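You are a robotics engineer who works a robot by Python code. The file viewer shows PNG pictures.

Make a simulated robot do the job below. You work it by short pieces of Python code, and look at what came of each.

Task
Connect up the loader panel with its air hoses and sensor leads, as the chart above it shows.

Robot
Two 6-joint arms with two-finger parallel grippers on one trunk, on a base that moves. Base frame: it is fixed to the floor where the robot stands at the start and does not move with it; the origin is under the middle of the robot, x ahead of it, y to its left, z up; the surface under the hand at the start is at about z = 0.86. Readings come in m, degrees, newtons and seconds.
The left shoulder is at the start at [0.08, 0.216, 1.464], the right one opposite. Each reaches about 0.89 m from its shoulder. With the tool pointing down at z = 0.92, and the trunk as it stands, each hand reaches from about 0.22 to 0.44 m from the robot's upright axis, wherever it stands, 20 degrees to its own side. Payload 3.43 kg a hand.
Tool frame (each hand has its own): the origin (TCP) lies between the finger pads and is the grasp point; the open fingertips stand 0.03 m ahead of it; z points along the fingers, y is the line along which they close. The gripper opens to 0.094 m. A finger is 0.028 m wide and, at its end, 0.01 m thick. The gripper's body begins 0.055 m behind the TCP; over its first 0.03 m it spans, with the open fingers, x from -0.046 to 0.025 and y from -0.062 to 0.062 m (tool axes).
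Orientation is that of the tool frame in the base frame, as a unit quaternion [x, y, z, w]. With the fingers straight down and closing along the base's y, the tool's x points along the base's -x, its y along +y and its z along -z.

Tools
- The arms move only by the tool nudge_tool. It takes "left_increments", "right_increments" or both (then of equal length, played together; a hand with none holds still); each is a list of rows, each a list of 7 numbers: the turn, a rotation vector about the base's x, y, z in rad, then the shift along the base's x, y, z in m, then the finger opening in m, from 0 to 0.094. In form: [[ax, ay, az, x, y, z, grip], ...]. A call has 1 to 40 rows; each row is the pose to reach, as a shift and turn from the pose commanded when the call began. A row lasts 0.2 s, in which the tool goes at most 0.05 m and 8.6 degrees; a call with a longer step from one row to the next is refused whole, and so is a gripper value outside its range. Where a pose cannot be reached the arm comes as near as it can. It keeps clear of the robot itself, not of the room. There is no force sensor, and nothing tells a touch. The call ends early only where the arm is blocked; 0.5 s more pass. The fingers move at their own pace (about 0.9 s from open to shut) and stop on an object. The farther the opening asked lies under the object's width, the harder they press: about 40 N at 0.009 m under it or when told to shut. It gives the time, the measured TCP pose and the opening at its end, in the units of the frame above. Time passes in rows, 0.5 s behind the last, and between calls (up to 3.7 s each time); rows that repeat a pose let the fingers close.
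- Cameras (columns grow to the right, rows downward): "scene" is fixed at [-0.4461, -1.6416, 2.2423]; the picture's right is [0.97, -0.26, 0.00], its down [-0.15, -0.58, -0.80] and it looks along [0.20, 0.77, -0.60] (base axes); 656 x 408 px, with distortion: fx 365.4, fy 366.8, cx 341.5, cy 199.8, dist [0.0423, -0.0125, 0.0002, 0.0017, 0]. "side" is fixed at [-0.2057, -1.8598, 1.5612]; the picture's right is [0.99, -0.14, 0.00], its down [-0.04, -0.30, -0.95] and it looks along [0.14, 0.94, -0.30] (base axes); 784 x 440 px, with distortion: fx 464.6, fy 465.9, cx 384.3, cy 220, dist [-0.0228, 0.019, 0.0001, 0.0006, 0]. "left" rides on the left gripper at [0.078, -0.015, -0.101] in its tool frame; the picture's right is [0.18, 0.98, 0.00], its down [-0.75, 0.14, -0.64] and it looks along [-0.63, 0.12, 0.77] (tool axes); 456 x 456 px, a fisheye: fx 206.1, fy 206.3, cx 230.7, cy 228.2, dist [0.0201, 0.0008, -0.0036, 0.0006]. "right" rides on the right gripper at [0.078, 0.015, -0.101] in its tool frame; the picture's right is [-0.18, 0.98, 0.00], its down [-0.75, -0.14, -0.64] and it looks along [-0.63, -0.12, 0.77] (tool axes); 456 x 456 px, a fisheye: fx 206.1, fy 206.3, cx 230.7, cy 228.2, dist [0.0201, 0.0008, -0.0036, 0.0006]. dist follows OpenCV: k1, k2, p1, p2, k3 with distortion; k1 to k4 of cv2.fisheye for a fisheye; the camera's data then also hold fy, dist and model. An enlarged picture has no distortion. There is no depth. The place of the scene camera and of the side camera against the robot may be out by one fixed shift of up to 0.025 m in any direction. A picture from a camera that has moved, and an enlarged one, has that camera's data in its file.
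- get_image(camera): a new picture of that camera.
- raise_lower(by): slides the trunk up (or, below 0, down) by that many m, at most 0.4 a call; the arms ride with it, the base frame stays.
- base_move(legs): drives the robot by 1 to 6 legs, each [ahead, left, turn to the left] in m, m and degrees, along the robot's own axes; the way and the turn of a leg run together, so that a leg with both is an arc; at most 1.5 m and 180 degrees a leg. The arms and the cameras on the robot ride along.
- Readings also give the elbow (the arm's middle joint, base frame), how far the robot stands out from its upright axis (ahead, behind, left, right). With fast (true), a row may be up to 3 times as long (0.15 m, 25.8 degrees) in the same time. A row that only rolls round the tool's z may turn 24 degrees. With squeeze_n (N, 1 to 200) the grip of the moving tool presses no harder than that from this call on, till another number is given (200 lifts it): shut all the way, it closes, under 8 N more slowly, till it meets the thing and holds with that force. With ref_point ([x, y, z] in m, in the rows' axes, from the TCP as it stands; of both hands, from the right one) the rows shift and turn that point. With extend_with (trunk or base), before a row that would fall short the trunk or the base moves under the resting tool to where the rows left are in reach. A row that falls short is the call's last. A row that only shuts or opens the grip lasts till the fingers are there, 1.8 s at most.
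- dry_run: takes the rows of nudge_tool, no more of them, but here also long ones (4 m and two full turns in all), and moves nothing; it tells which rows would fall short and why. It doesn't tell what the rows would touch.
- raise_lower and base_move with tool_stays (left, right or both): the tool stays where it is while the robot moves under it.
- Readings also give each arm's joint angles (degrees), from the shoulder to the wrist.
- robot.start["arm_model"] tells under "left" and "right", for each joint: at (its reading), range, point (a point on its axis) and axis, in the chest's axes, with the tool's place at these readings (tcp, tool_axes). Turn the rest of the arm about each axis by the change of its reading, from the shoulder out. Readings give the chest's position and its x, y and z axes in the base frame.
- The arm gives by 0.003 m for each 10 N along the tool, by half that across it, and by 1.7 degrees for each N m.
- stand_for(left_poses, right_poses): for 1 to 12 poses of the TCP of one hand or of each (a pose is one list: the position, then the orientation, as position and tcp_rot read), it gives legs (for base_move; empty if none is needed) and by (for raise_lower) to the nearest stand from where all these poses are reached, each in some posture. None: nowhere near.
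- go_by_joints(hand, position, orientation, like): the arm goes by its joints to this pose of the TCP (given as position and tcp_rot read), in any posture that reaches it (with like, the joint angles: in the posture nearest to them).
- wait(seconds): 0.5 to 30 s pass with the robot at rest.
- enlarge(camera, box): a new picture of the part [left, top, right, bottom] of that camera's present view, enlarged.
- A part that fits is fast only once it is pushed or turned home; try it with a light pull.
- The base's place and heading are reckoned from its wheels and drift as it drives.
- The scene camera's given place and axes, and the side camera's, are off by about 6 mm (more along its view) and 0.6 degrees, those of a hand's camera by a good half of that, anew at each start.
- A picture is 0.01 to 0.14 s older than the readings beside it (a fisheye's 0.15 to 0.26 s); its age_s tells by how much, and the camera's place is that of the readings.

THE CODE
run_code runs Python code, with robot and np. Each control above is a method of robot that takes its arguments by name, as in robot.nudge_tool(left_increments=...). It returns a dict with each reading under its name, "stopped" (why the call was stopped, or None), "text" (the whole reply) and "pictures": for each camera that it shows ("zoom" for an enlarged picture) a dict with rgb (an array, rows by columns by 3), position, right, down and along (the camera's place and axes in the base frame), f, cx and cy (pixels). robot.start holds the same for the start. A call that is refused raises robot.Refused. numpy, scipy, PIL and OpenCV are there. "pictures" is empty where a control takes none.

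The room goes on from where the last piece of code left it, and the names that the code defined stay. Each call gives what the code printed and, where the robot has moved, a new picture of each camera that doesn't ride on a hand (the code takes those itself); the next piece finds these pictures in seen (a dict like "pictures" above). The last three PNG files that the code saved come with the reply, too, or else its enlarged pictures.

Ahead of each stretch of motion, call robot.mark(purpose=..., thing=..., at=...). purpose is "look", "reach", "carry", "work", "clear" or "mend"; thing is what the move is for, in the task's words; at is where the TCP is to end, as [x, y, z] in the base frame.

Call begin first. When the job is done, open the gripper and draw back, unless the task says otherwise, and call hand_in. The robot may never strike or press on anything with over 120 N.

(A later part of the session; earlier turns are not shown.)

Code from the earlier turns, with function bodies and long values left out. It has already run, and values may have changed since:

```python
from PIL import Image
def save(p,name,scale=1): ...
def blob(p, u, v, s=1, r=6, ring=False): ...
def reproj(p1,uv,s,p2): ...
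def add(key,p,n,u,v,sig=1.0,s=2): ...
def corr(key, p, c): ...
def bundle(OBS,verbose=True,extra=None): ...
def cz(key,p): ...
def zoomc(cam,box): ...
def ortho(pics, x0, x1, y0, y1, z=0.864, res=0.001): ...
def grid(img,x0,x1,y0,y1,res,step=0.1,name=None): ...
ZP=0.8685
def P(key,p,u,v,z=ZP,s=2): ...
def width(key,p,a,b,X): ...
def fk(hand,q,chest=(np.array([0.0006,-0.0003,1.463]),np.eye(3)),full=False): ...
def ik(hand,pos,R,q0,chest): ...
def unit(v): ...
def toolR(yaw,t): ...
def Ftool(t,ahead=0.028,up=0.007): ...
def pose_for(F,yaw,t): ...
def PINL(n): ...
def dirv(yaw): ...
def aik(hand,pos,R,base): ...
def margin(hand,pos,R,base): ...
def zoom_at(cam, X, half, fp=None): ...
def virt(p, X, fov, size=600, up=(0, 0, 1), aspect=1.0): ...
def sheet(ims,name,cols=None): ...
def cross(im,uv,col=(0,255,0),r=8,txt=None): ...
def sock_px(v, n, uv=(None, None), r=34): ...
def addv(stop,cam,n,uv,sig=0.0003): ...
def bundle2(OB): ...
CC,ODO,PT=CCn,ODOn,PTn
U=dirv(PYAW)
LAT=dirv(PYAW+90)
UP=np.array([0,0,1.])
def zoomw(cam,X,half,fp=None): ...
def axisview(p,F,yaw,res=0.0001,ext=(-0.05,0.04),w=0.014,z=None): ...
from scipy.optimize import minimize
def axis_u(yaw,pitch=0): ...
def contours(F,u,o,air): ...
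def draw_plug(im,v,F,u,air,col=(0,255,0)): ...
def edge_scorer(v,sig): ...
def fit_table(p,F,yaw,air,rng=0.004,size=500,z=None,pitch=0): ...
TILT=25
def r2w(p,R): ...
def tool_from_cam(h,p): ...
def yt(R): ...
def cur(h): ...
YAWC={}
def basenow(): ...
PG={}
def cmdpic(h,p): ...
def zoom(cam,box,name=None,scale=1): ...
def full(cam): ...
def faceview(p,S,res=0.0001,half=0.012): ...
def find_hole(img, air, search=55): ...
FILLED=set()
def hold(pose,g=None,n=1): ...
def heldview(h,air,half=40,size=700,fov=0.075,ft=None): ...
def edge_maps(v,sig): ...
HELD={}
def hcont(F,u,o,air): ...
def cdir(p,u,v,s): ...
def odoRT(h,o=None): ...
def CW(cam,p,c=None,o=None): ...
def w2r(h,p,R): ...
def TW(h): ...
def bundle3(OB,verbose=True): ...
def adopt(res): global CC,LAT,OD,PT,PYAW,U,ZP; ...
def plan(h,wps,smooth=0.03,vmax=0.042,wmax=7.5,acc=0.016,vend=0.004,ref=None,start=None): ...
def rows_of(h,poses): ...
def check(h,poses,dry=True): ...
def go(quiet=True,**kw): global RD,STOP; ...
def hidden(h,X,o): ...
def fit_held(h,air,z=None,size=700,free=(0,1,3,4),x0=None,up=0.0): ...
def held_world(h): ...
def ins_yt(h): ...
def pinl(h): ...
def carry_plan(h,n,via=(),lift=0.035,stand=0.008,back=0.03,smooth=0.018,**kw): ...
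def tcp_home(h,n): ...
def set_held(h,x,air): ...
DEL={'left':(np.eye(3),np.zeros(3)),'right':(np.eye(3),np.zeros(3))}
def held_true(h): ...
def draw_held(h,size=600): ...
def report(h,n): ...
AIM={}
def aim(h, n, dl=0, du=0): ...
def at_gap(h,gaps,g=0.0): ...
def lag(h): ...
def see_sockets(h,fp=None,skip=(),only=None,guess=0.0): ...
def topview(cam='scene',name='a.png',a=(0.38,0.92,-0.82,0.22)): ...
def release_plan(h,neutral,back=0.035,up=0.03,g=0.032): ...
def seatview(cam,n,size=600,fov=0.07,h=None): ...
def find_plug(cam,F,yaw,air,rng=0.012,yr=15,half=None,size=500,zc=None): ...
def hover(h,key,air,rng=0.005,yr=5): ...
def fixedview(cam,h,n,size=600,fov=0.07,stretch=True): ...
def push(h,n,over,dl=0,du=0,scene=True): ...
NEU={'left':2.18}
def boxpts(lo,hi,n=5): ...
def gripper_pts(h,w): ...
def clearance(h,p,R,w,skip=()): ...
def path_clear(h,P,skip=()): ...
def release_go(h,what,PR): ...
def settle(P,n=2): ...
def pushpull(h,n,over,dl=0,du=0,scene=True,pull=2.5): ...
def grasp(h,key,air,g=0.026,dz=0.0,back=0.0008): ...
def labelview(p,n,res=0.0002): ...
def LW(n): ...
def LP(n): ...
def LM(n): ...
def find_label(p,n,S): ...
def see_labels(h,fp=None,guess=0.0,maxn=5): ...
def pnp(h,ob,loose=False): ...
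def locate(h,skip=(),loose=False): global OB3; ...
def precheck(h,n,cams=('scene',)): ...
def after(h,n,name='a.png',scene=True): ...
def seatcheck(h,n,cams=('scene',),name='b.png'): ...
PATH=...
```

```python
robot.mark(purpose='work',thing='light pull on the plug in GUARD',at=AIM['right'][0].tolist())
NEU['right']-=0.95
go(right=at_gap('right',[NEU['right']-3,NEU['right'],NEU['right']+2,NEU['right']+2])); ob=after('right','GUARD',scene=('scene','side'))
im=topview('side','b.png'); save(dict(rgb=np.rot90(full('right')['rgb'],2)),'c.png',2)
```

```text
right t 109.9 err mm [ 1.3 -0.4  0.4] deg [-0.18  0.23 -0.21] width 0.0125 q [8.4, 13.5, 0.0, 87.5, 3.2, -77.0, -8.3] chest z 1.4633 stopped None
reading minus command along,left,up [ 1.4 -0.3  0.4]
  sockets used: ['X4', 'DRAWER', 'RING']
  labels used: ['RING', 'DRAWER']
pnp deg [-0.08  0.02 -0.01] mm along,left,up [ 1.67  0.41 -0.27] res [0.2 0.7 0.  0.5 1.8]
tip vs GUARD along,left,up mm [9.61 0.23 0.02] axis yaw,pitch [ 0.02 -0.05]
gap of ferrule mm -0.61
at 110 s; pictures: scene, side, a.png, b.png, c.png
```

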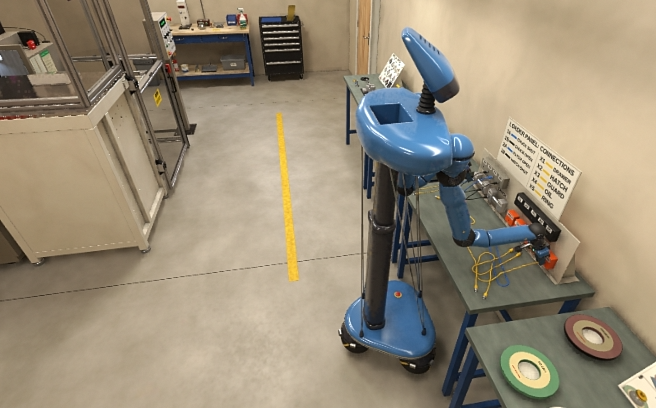

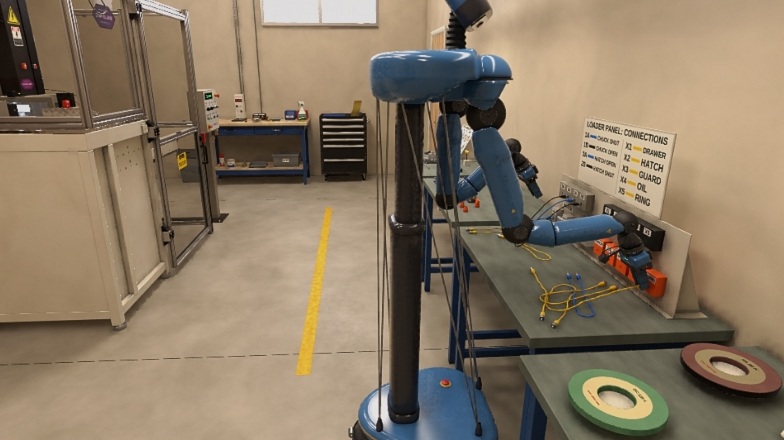

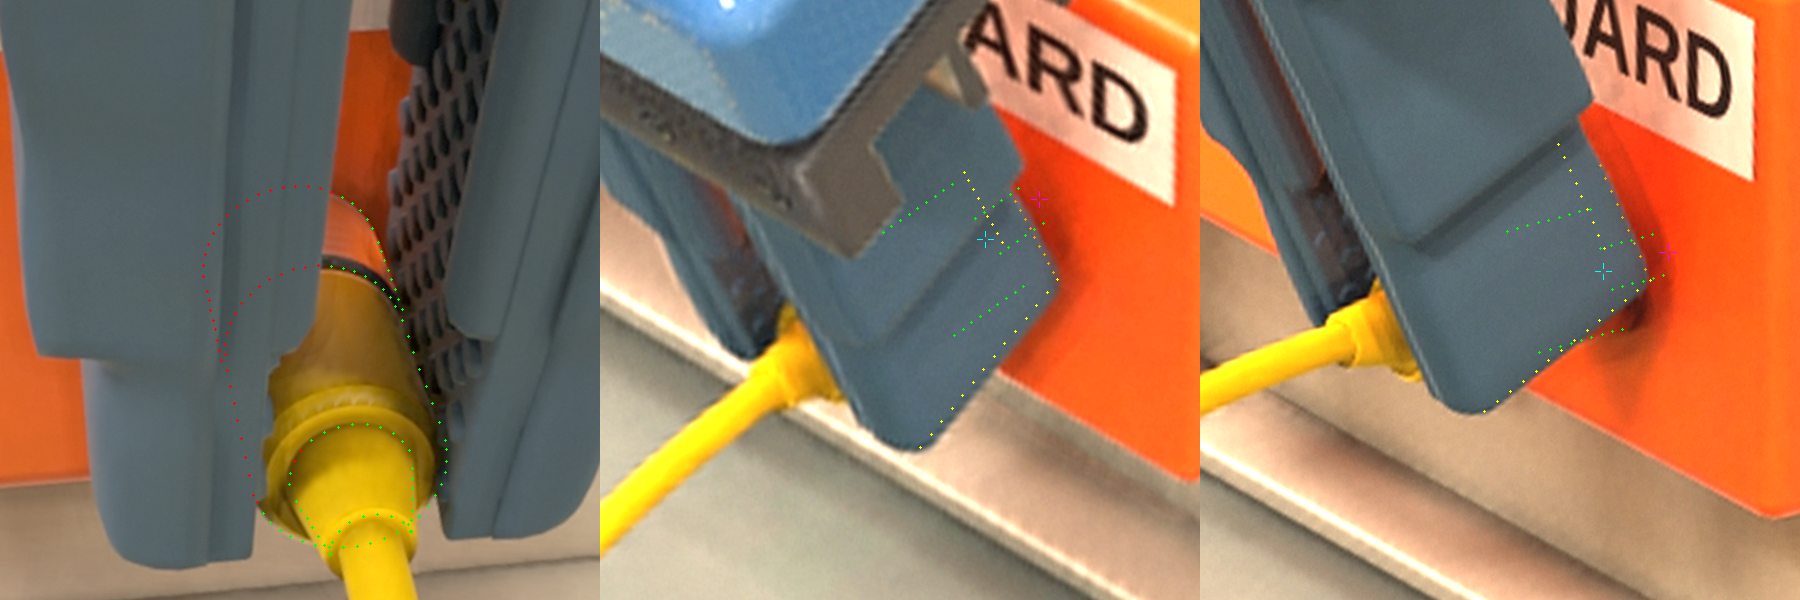

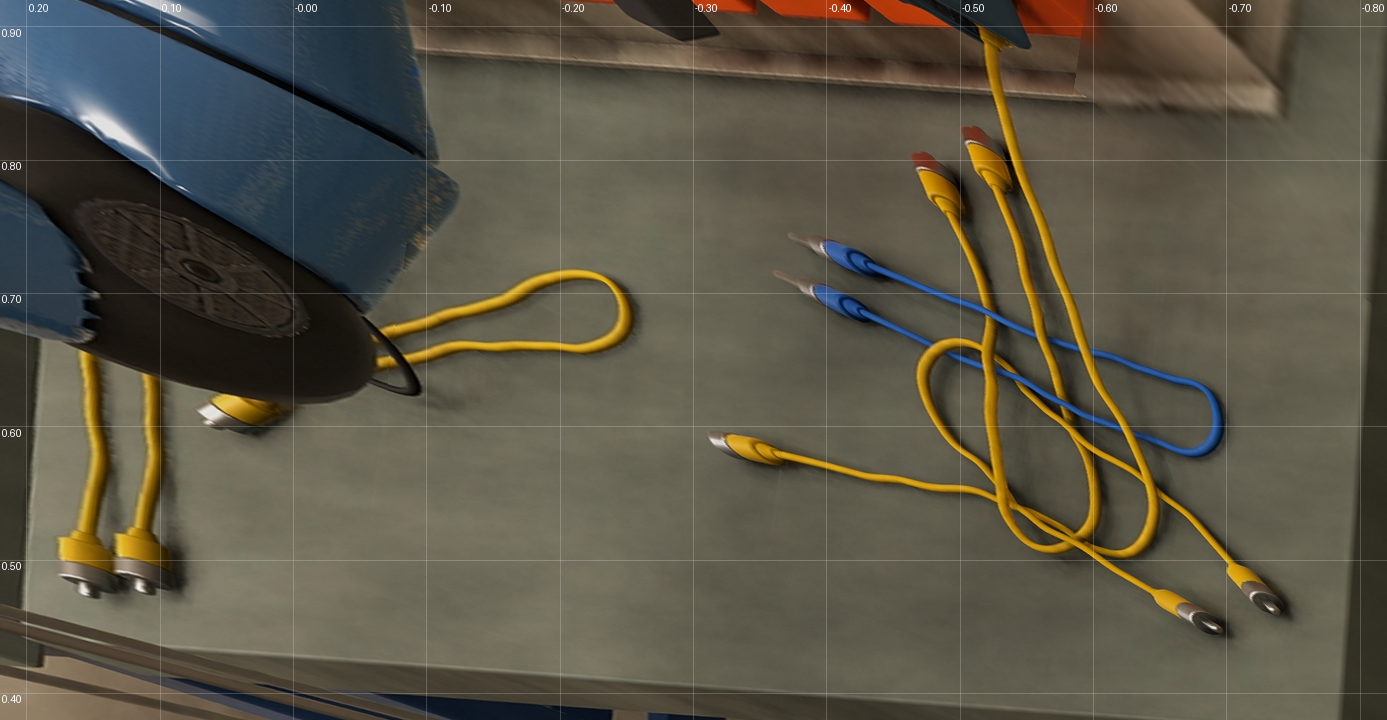

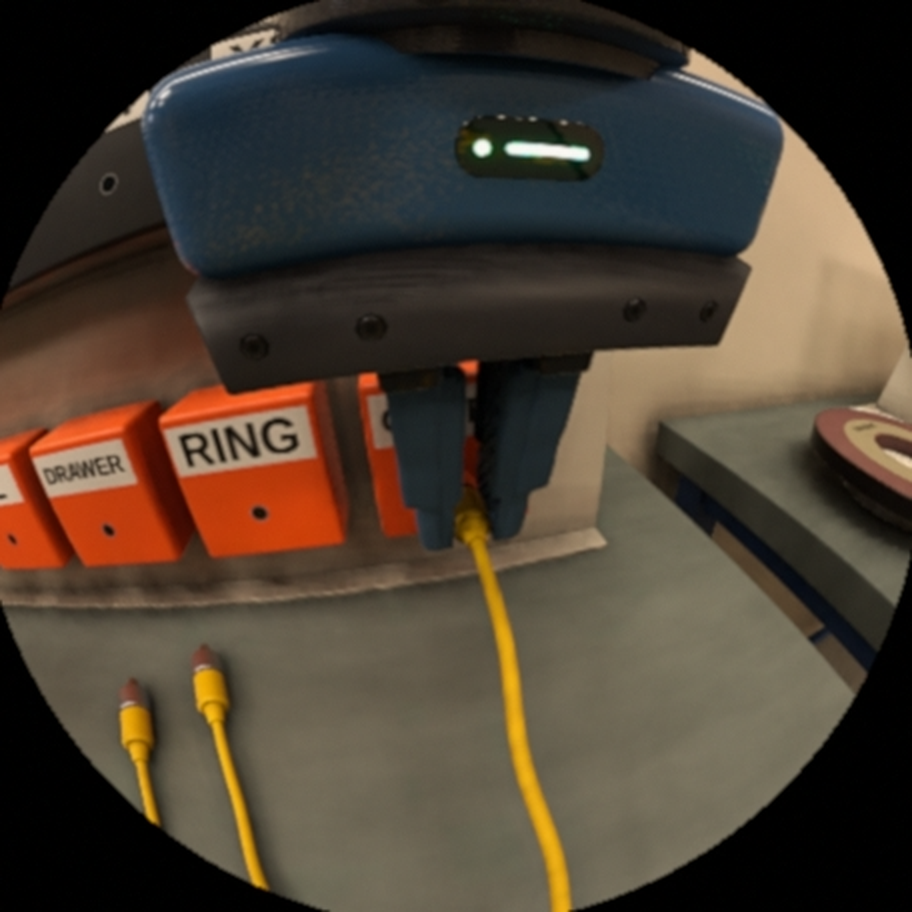

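```python
FILLED.add('GUARD')
X=np.array([0.61,-0.56,ZP])
z=zoomw('side',X,30); save(z,'a.png',2)
z=zoomw('scene',X,30); save(z,'b.png',2)
```

```text
at 110 s; pictures: a.png, b.png
```

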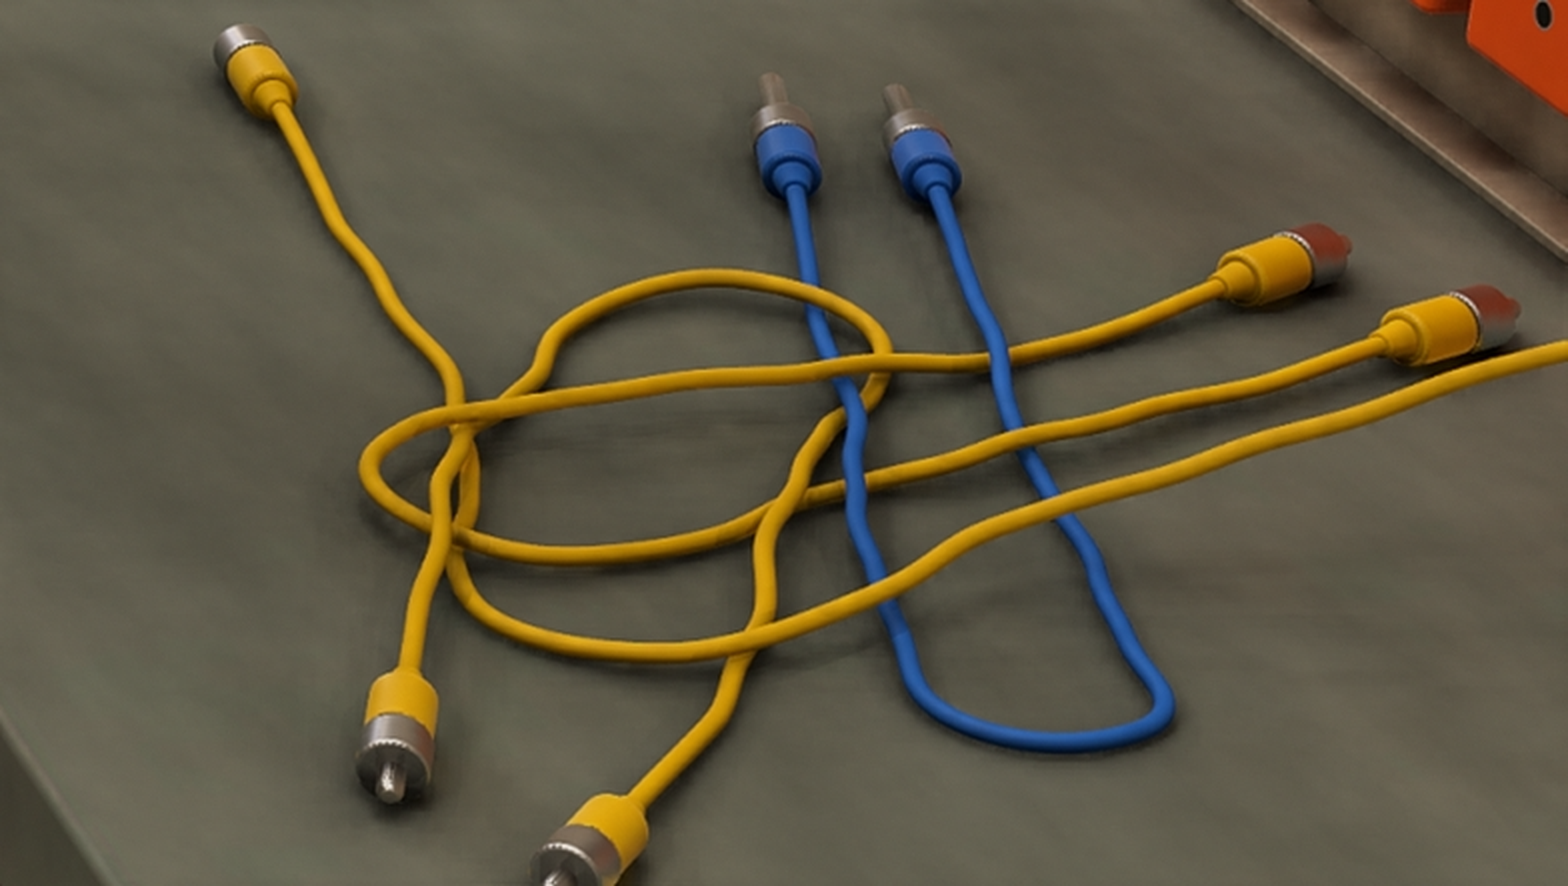

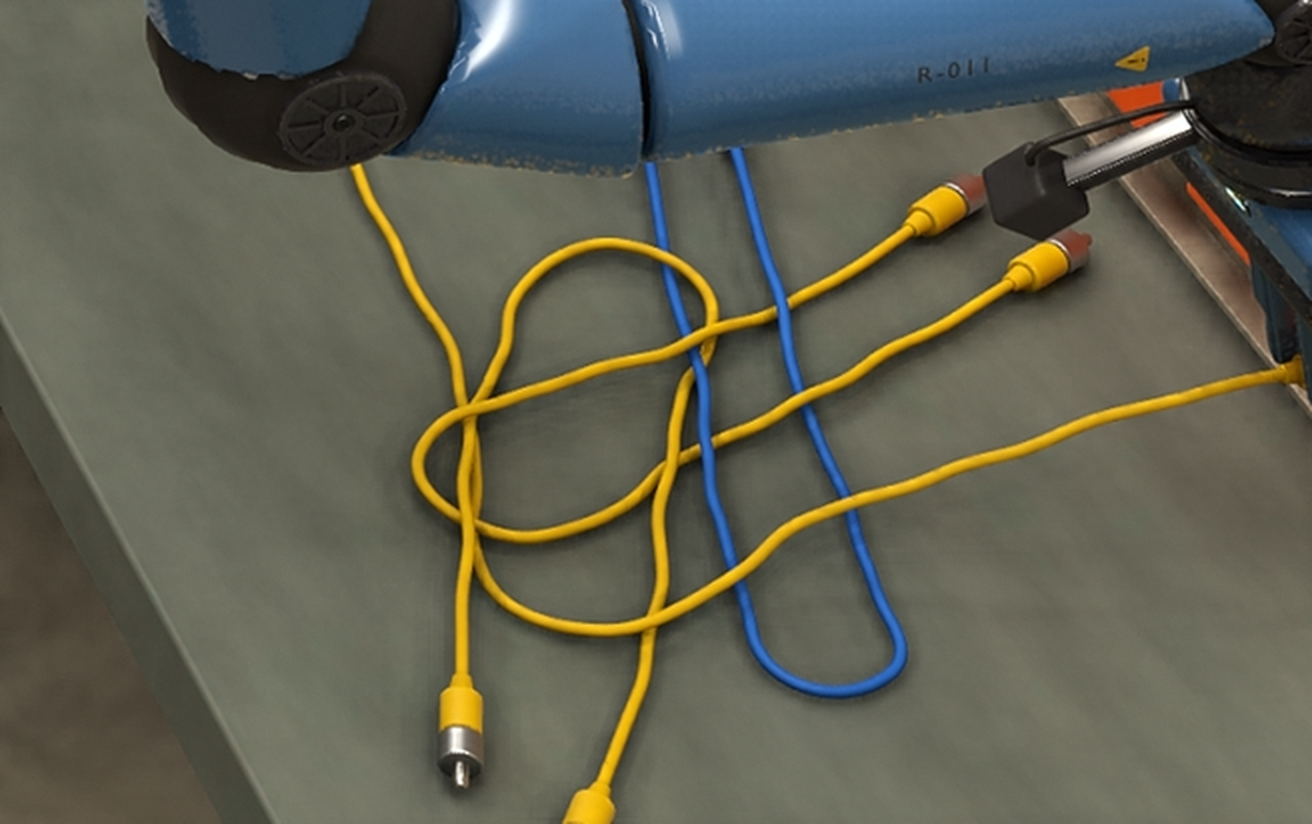

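```python
F,y,im1=find_plug('right',PT['Yb2']-0.007*dirv(18),18,False,rng=0.005,yr=10); PG['Yb2']=(F,y)
PR=release_plan('right',NEU['right'],back=0.04,up=0.025,g=0.03)
PATH=settle(plan('right',[(np.array([0.785,-0.57,0.955]),10,TILT,0.03),(F+[-0.008,-0.003,0.04],y,TILT,0.03)],start=PR[-1],smooth=0.02,acc=0.012,vend=0.002),1)
path_clear('right',PATH+[(*pose_for(F,y,25),0.028)]); check('right',PR+PATH,dry=False)
release_go('right','sensor lead plug in GUARD',PR); seatcheck('right','GUARD',('side','scene'))
robot.mark(purpose='reach',thing='second sensor lead plug',at=pose_for(F,y,TILT)[0].tolist())
go(right=PATH); hover('right','Yb2',False); locate('right')
```

```text
right plug [ 0.8111 -0.5205  0.8666] 17.7
clear mm: {'low': (np.float64(17.0), 9), 'GUARD': (np.float64(21.6), 1)}
right 15 rows; least joint margin 31.7 at row 8 [  5.   6.   0. 101.  -6. -83.  14.]
right t 111.9 err mm [-1.2 -1.1  0.8] deg [-0.18  0.23 -0.21] width 0.0297 q [9.3, 7.8, 0.0, 99.5, 3.6, -83.4, -8.8] chest z 1.4633 stopped None
  sockets used: ['X3', 'OIL', 'DRAWER', 'RING']
  labels used: ['RING', 'DRAWER']
pnp deg [-0.16  0.14 -0.13] mm along,left,up [ 0.76 -0.38 -1.37] res [0.4 0.3 0.4 0.3 0.3 0.3]
right t 114.0 err mm [1.1 0.3 0.4] deg [-0.05 -0.02 -0.24] width 0.0297 q [-2.2, 8.8, 0.0, 89.4, 8.3, -74.6, -19.9] chest z 1.4633 stopped None
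right plug [ 0.8092 -0.5207  0.8666] 17.8
moved by [-1.9 -0.2  0. ] 0.1
  sockets used: ['CS', 'HATCH', 'OIL']
  labels used: ['GUARD', 'CS']
pnp deg [-0.18 -0.05 -0.2 ] mm along,left,up [0.26 0.04 2.1 ] res [0.1 0.2 0.5 0.4 0.7]
at 114 s; pictures: scene, side, b.png, a.png
```

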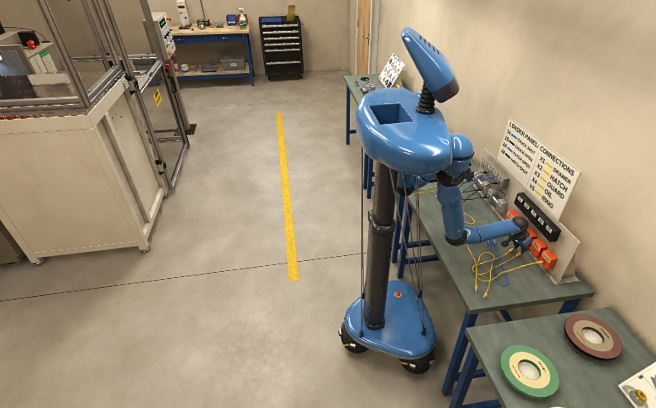

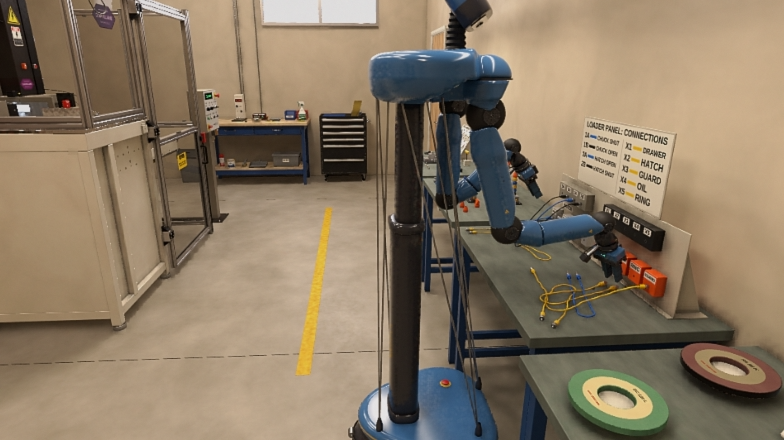

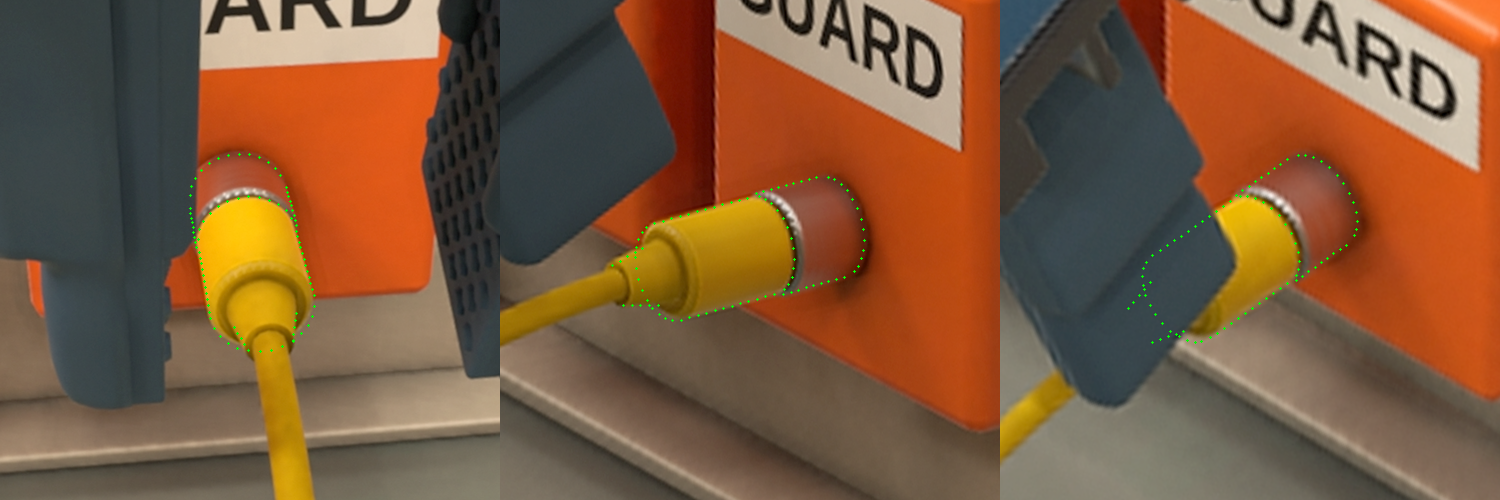

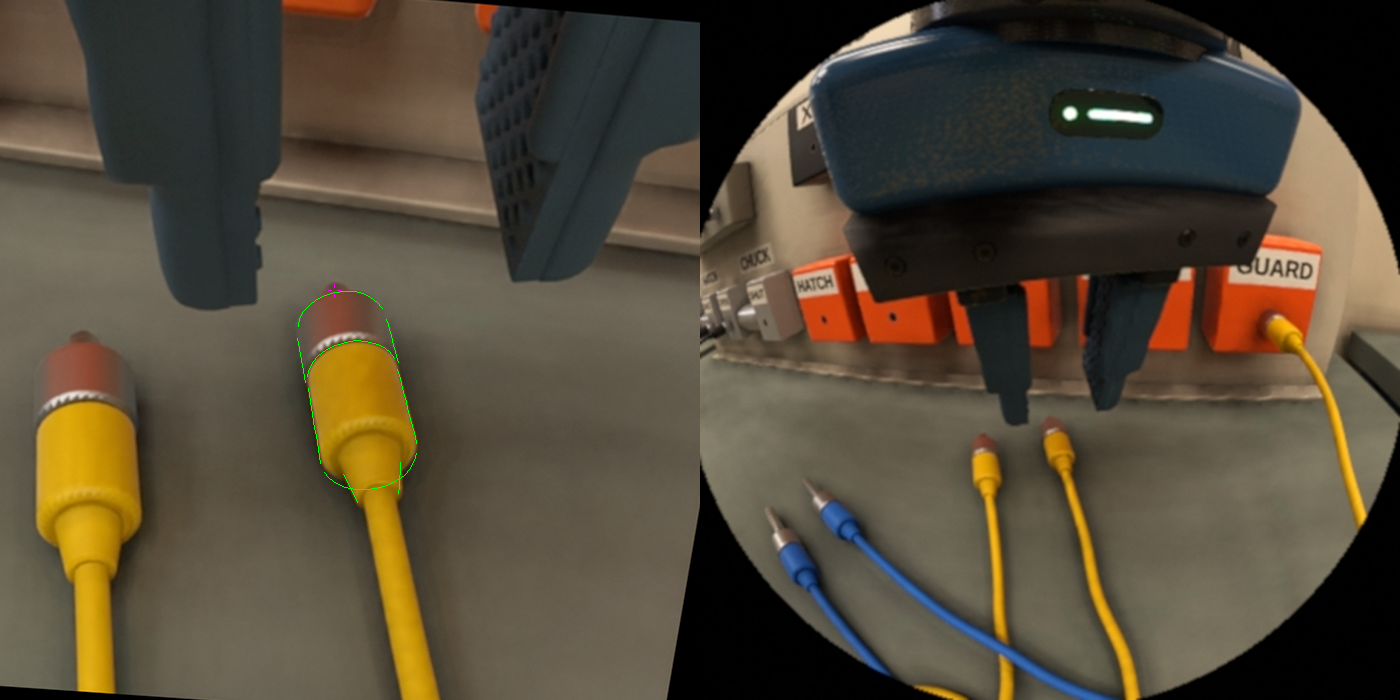

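```python
def applyDEL(h,z):
    Rd,t=DEL[h]; z=dict(z); z['position']=Rd@z['position']+t
    for k in('right','down','along'): z[k]=Rd@z[k]
    return z
def find_plug(cam,F,yaw,air,rng=0.012,yr=15,half=None,size=500,zc=None,useDEL=False):
    F=np.array([F[0],F[1],ZP if zc is None else zc]); fp=full(cam); dist=np.linalg.norm(F-CW(cam,fp)['position'])
    p=zoomw(cam,F-0.006*dirv(yaw),half or max(12,0.055*fp['f']/dist),fp)
    if useDEL: p=applyDEL(cam,p)
    v=virt(p,F-0.008*dirv(yaw),0.11,size,up=(1,0,0) if abs(unit(F-p['position'])[2])>0.9 else (0,0,1)); s=edge_scorer(v,2.5); o=v['position']
    a=unit((F-o)*[1,1,0]); b=np.cross(UP,a); st=0.0015; sa=st/max(0.3,abs(unit(F-o)[2])); best=[]
    for i in np.arange(-rng,rng+1e-6,sa):
        for j in np.arange(-rng,rng+1e-6,st):
            for dy in np.arange(-yr,yr+1,5): G=F+i*a+j*b; best.append((-s(contours(G,dirv(yaw+dy),o,air)),G,yaw+dy))
    best.sort(key=lambda x:x[0]); _,G,y=best[0]; s2=edge_scorer(v,1.5)
    f=lambda x:-s2(contours(G+np.array([x[0],x[1],0])*1e-3,dirv(y+2*x[2]),o,air)); x=np.zeros(3)
    x=minimize(f,x,method='Nelder-Mead',options=dict(initial_simplex=np.vstack([x,x+np.eye(3)*0.6]),xatol=0.02,fatol=1e-4)).x
    G=G+np.array([x[0],x[1],0])*1e-3; y=y+2*x[2]; im=Image.fromarray((255*(v['rgb']/255.)**0.8).astype(np.uint8)); draw_plug(im,v,G,dirv(y),air); print(cam,'plug',G,round(y,1)); return G,y,im
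def hover(h,key,air,rng=0.005,yr=5):
    locate(h); F,y=PG[key]; F2,y2,im=find_plug(h,F,y,air,rng=rng,yr=yr,size=700,useDEL=True); print('moved by',np.round((F2-F)*1000,1),round(y2-y,1)); PG[key]=(F2,y2)
    fp=full(h); sheet([im,Image.fromarray(np.rot90(fp['rgb'],2)).resize((700,700),Image.LANCZOS)],'a.png')
def grasp(h,key,air,g=0.026,dz=-0.0005,back=0.0015):
    F,y=PG[key]; y+=360*round((YAWC[h]-y)/360); G=F-back*dirv(y)+UP*dz
    P=plan(h,[(G,y,TILT,g)],acc=0.008,vend=0.003); P=[(x[0],x[1],g,x[3]) for x in P]; P+=hold(P[-1])+hold(P[-1],0.0,2)
    go(**{h:P}); ob=locate(h); p,R=TW(h); Rd,t=DEL[h]; up=(ZP-(Rd@(p+R@Ftool(TILT))+t)[2])*1000; print('up by landmarks',round(up,2)); up=float(np.clip(up,-1.0,0.4)) if ob else 0.1
    x0=[1.5,-0.15,up,0,0.6]; im=fit_held(h,air,x0=x0,free=(0,1,3,4),size=600); im2=fit_held(h,air,x0=x0,free=(0,1),size=600); sheet([im,im2],'a.png')
hover('right','Yb2',False)
grasp('right','Yb2',False,g=0.03,dz=-0.0007)
```

```text
sockets used: ['CS', 'HATCH', 'OIL']
  labels used: ['GUARD', 'CS']
pnp deg [-0.18 -0.05 -0.2 ] mm along,left,up [0.23 0.01 2.11] res [0.1 0.2 0.6 0.4 0.7]
right plug [ 0.8118 -0.5206  0.8666] 17.7
moved by [2.7 0.1 0. ] -0.1
right t 116.1 err mm [-1.2 -0.4  0.5] deg [-0.08 -0.16  0.03] width 0.0125 q [-2.5, 10.1, 0.0, 80.4, 8.7, -67.0, -21.1] chest z 1.4637 stopped None
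  sockets used: ['CS', 'HATCH']
  labels used: ['CS']
pnp deg [-0.04 -0.06  0.19] mm along,left,up [-0.63  0.48  0.93] res [0.2 0.6 0.5]
up by landmarks -0.25
held right along,left,up mm, yaw,pitch deg [ 2.58 -0.08 -0.25 -2.11 -0.5 ] score 2.586
held right along,left,up mm, yaw,pitch deg [ 2.63 -0.03 -0.25  0.    0.6 ] score 2.465
at 116 s; pictures: scene, side, a.png
```

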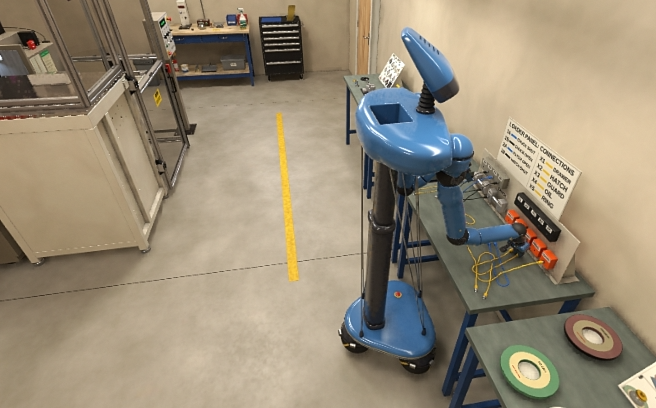

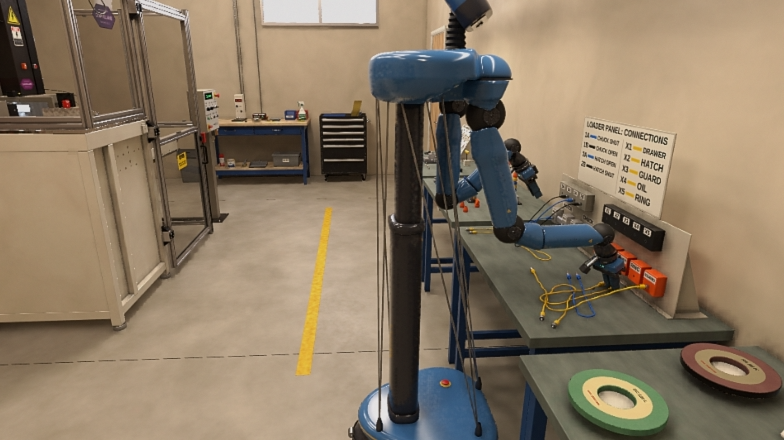

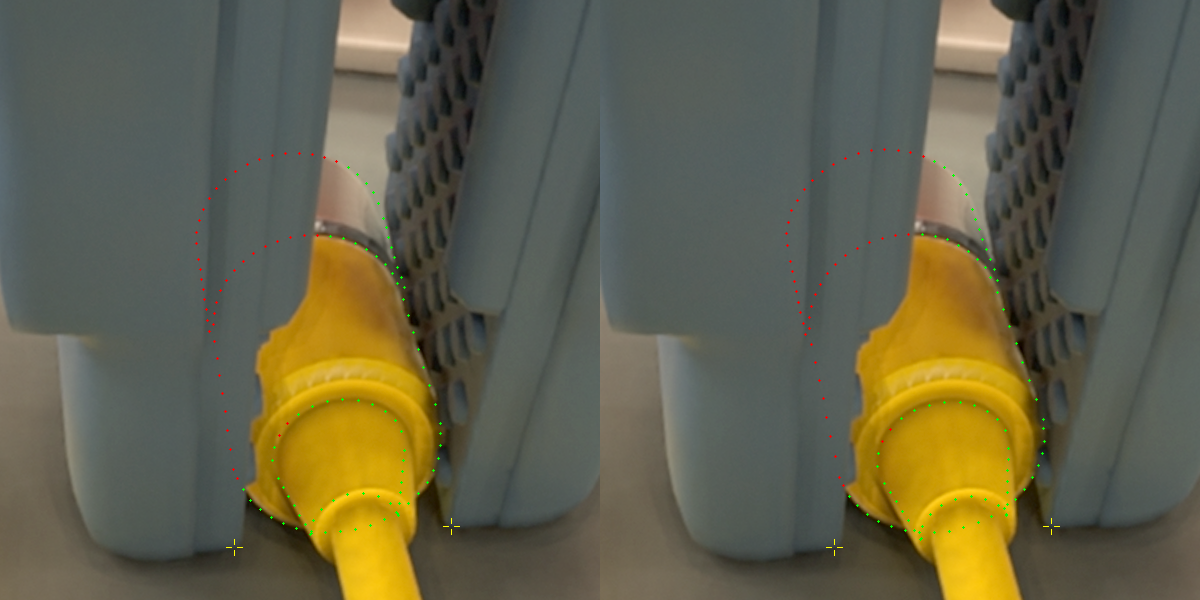

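```python
set_held('right',[2.0,-0.3,-0.1,0.0,0.5],False)
robot.mark(purpose='carry',thing='sensor lead plug to RING',at=tcp_home('right','RING'))
F,u=held_world('right'); y,t=ins_yt('right'); S=PT['RING']
PATH=settle(plan('right',[(F+[-0.004,-0.002,0.02],17,TILT,0),(S-0.028*U-0.004*UP+0.004*LAT,y+2,t,0),(S-0.017*U,y,t,0)],ref=HELD['right'][0],smooth=0.012,acc=0.009,vend=0.002),2); path_clear('right',PATH)
if check('right',PATH): go(right=PATH); precheck('right','RING',('scene','side'))
```

```text
clear mm: {'low': (np.float64(18.9), 0)}
right 11 rows; least joint margin 37.5 at row 8 [ -2.  10.   0.  92.   1. -78.  -2.]
every row is in reach
right t 118.4 err mm [1.  0.3 1.1] deg [ 0.04  0.01 -0.13] width 0.0125 q [-2.1, 10.0, 0.0, 92.2, -1.0, -77.6, 2.3] chest z 1.4637 stopped None
reading minus command along,left,up [1.  0.4 1.1]
  sockets used: ['HATCH', 'OIL', 'DRAWER']
  labels used: ['DRAWER', 'GUARD', 'OIL']
pnp deg [-0.05 -0.02  0.03] mm along,left,up [0.19 0.19 0.29] res [0.2 0.2 0.4 0.2 0.1 0.1]
tip vs RING along,left,up mm [-7.8   0.19  0.3 ] axis yaw,pitch [0.03 0.02]
at 118 s; pictures: scene, side, a.png
```

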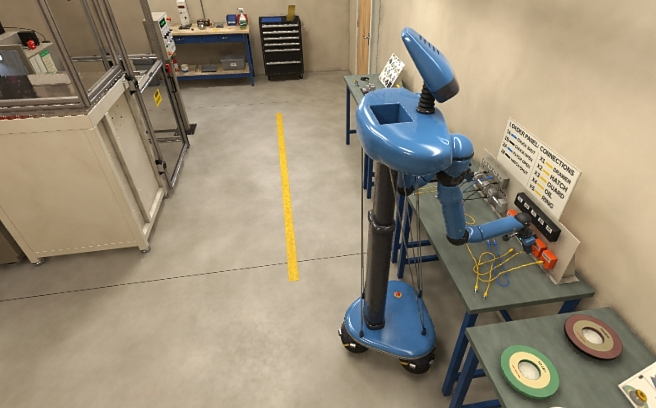

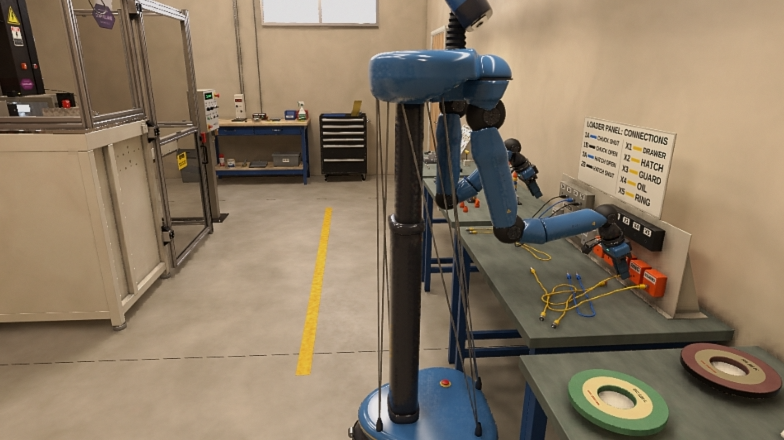

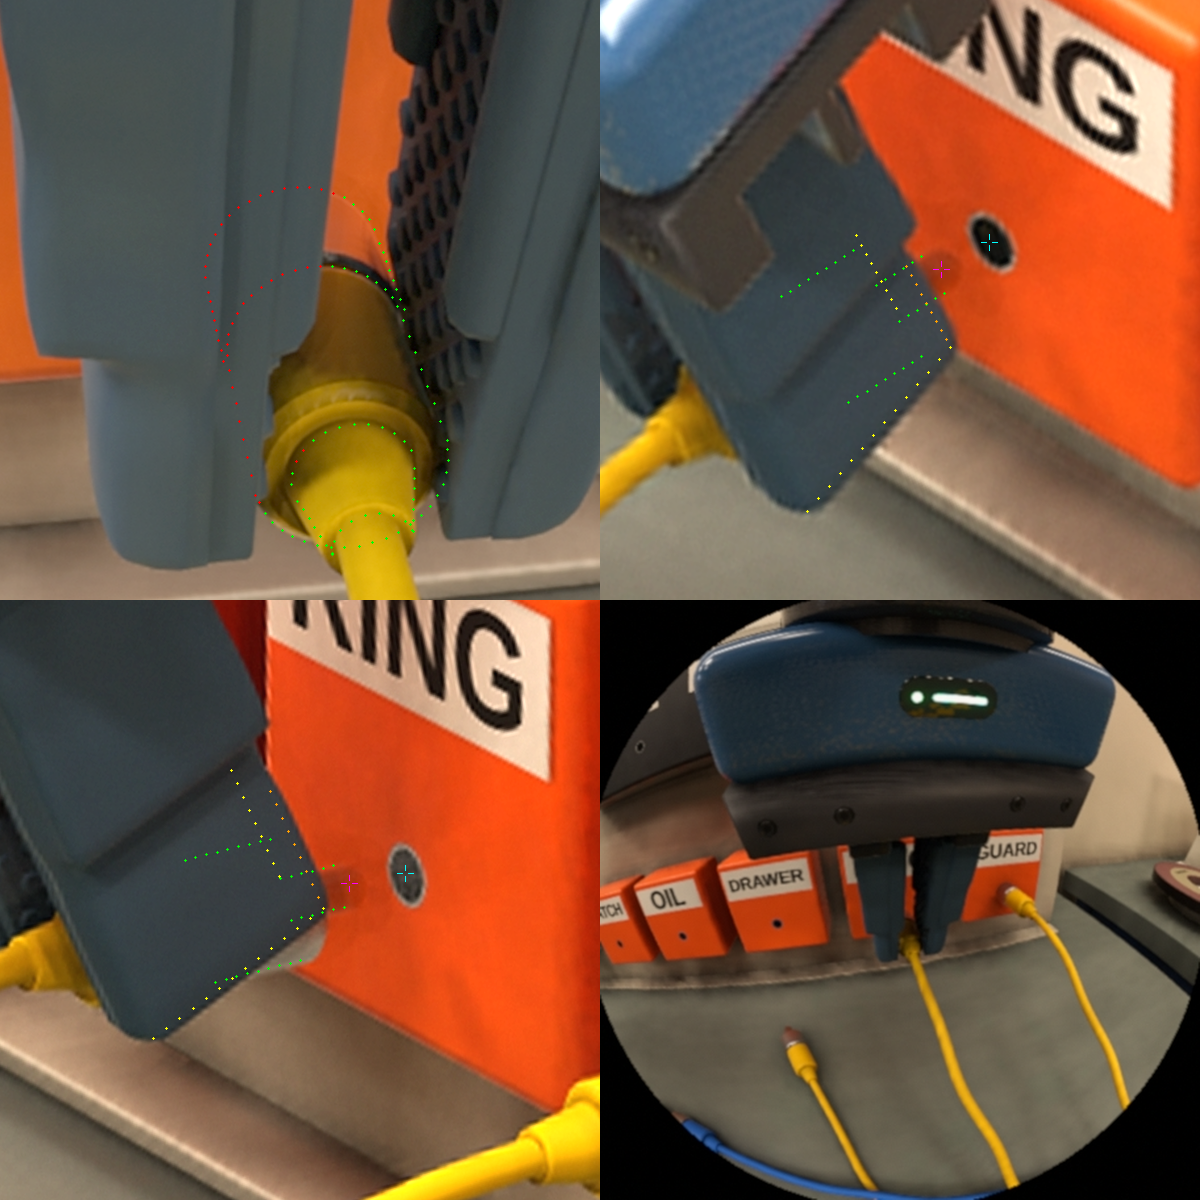

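```python
robot.mark(purpose='work',thing='push sensor lead plug into RING and try it with a light pull',at=tcp_home('right','RING'))
ob=pushpull('right','RING',6.5,du=0.0,scene=('scene','side'),pull=1.8); im=topview('side','b.png')
```

```text
right t 121.3 err mm [1.5 0.3 0.4] deg [-0.07 -0.01 -0.12] width 0.0125 q [-2.0, 12.4, 0.0, 88.9, -1.0, -76.9, 2.2] chest z 1.4645 stopped None
reading minus command along,left,up [1.4 0.4 0.4]
  sockets used: ['OIL', 'DRAWER']
  labels used: ['DRAWER', 'GUARD', 'OIL']
pnp deg [-0.08 -0.   -0.04] mm along,left,up [1.18 0.06 0.83] res [0.3 0.4 0.1 0.2 0.1]
tip vs RING along,left,up mm [ 8.38 -0.21  0.53] axis yaw,pitch [-0.08 -0.01]
gap of ferrule mm 0.62
at 121 s; pictures: scene, side, a.png, b.png
```

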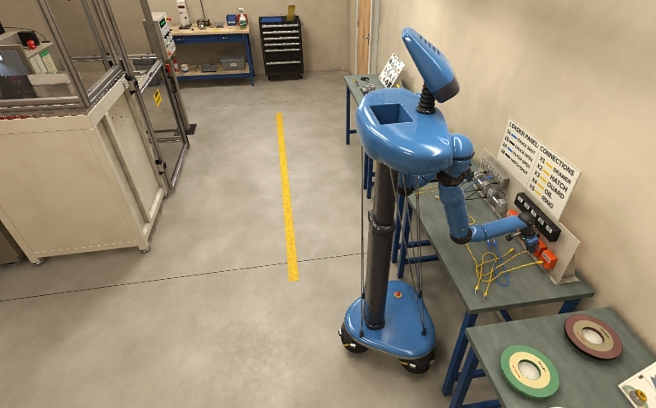

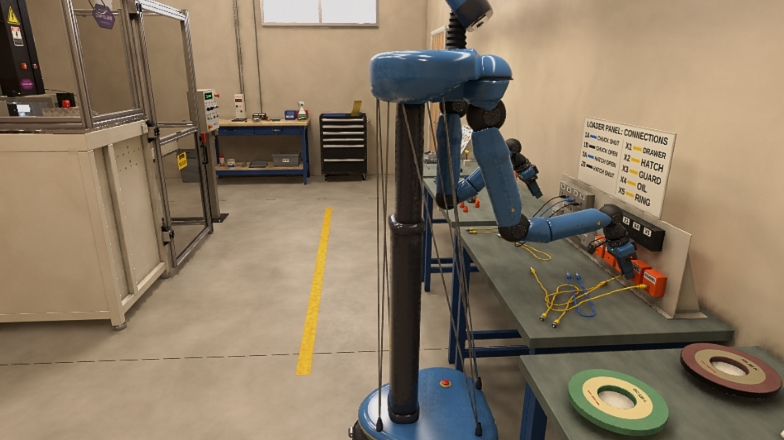

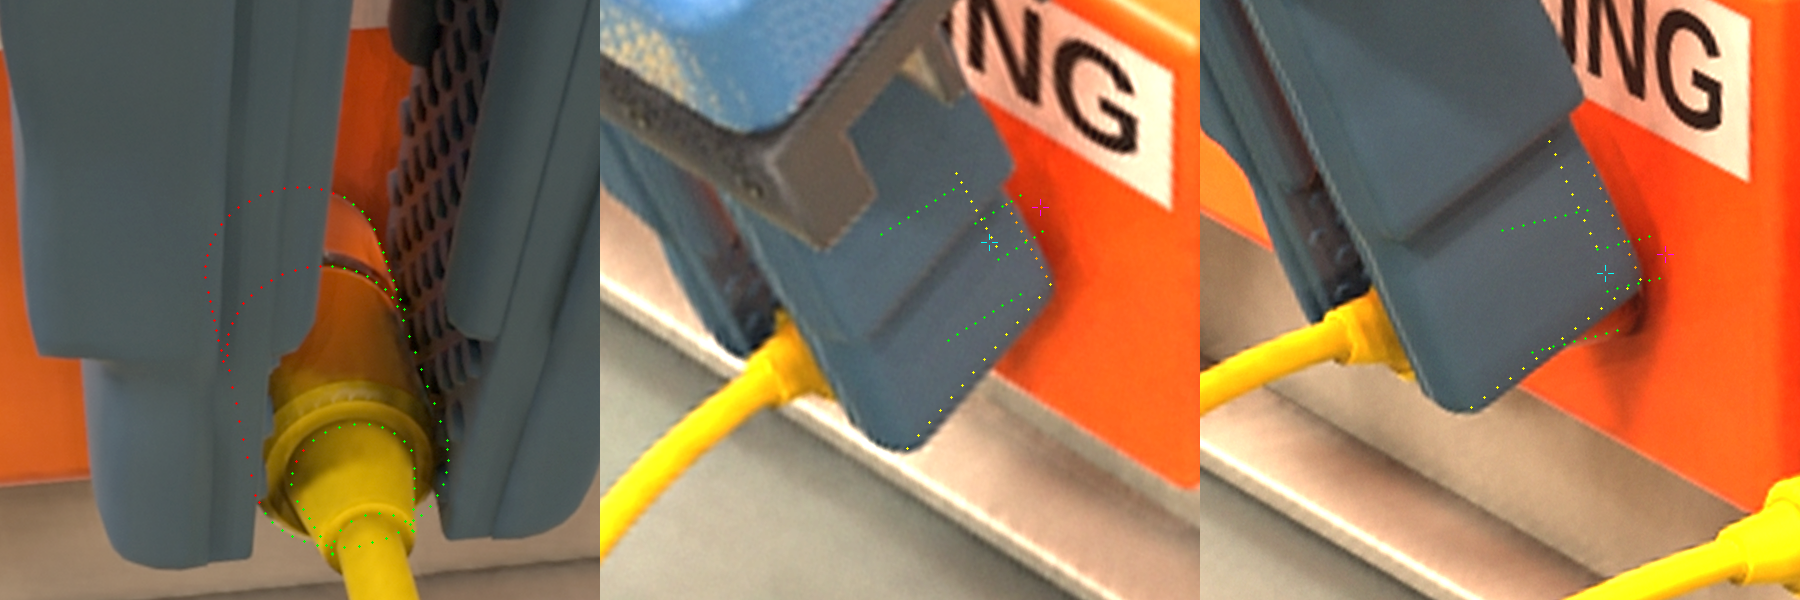

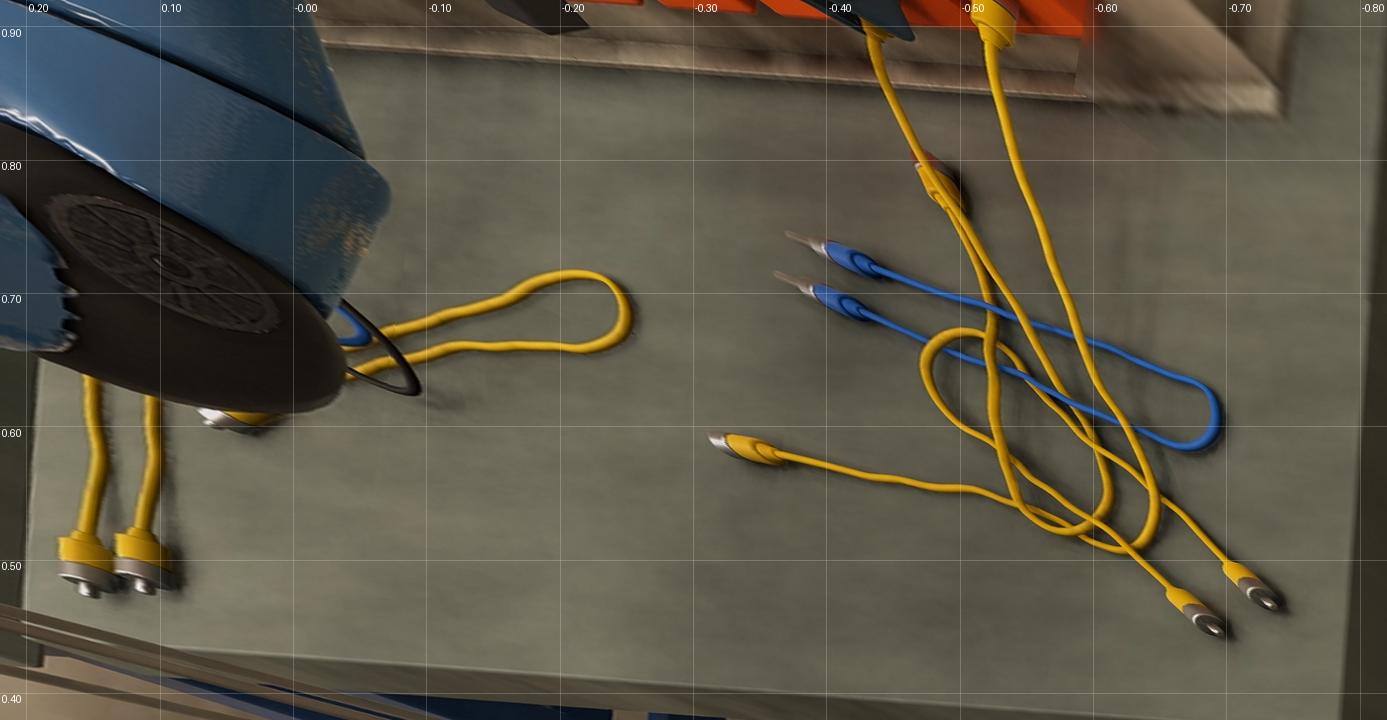

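```python
FILLED.add('RING'); NEU['right']+=0.6
F,y,im1=find_plug('right',PT['Yb1']-0.007*dirv(20),20,False,rng=0.006,yr=10,useDEL=True); PG['Yb1']=(F,y)
PR=release_plan('right',NEU['right'],back=0.04,up=0.025,g=0.03)
PATH=settle(plan('right',[(np.array([0.787,-0.505,0.955]),12,TILT,0.03),(F+[-0.002,0,0.04],y,TILT,0.03)],start=PR[-1],smooth=0.02,acc=0.012,vend=0.002),1)
path_clear('right',PATH+[(*pose_for(F,y,25),0.028)]); check('right',PR+PATH,dry=False)
release_go('right','sensor lead plug in RING',PR); seatcheck('right','RING',('side','scene'))
```

```text
right plug [ 0.7947 -0.483   0.8666] 21.3
clear mm: {'RING': (np.float64(22.7), 1)}
right 15 rows; least joint margin 32.2 at row 5 [ -2.   6.   0. 101.   1. -83.  -2.]
right t 123.3 err mm [0.9 0.8 0.6] deg [-0.07 -0.01 -0.12] width 0.0306 q [-2.3, 6.8, 0.0, 100.6, -1.1, -82.8, 2.4] chest z 1.4622 stopped None
  sockets used: ['X2', 'HATCH', 'OIL', 'DRAWER']
  labels used: ['DRAWER', 'OIL']
pnp deg [-0.13 -0.1  -0.08] mm along,left,up [ 2.22  0.82 -0.57] res [1.3 0.1 1.2 1.7 6.6 4.1]
at 123 s; pictures: scene, side, b.png
```

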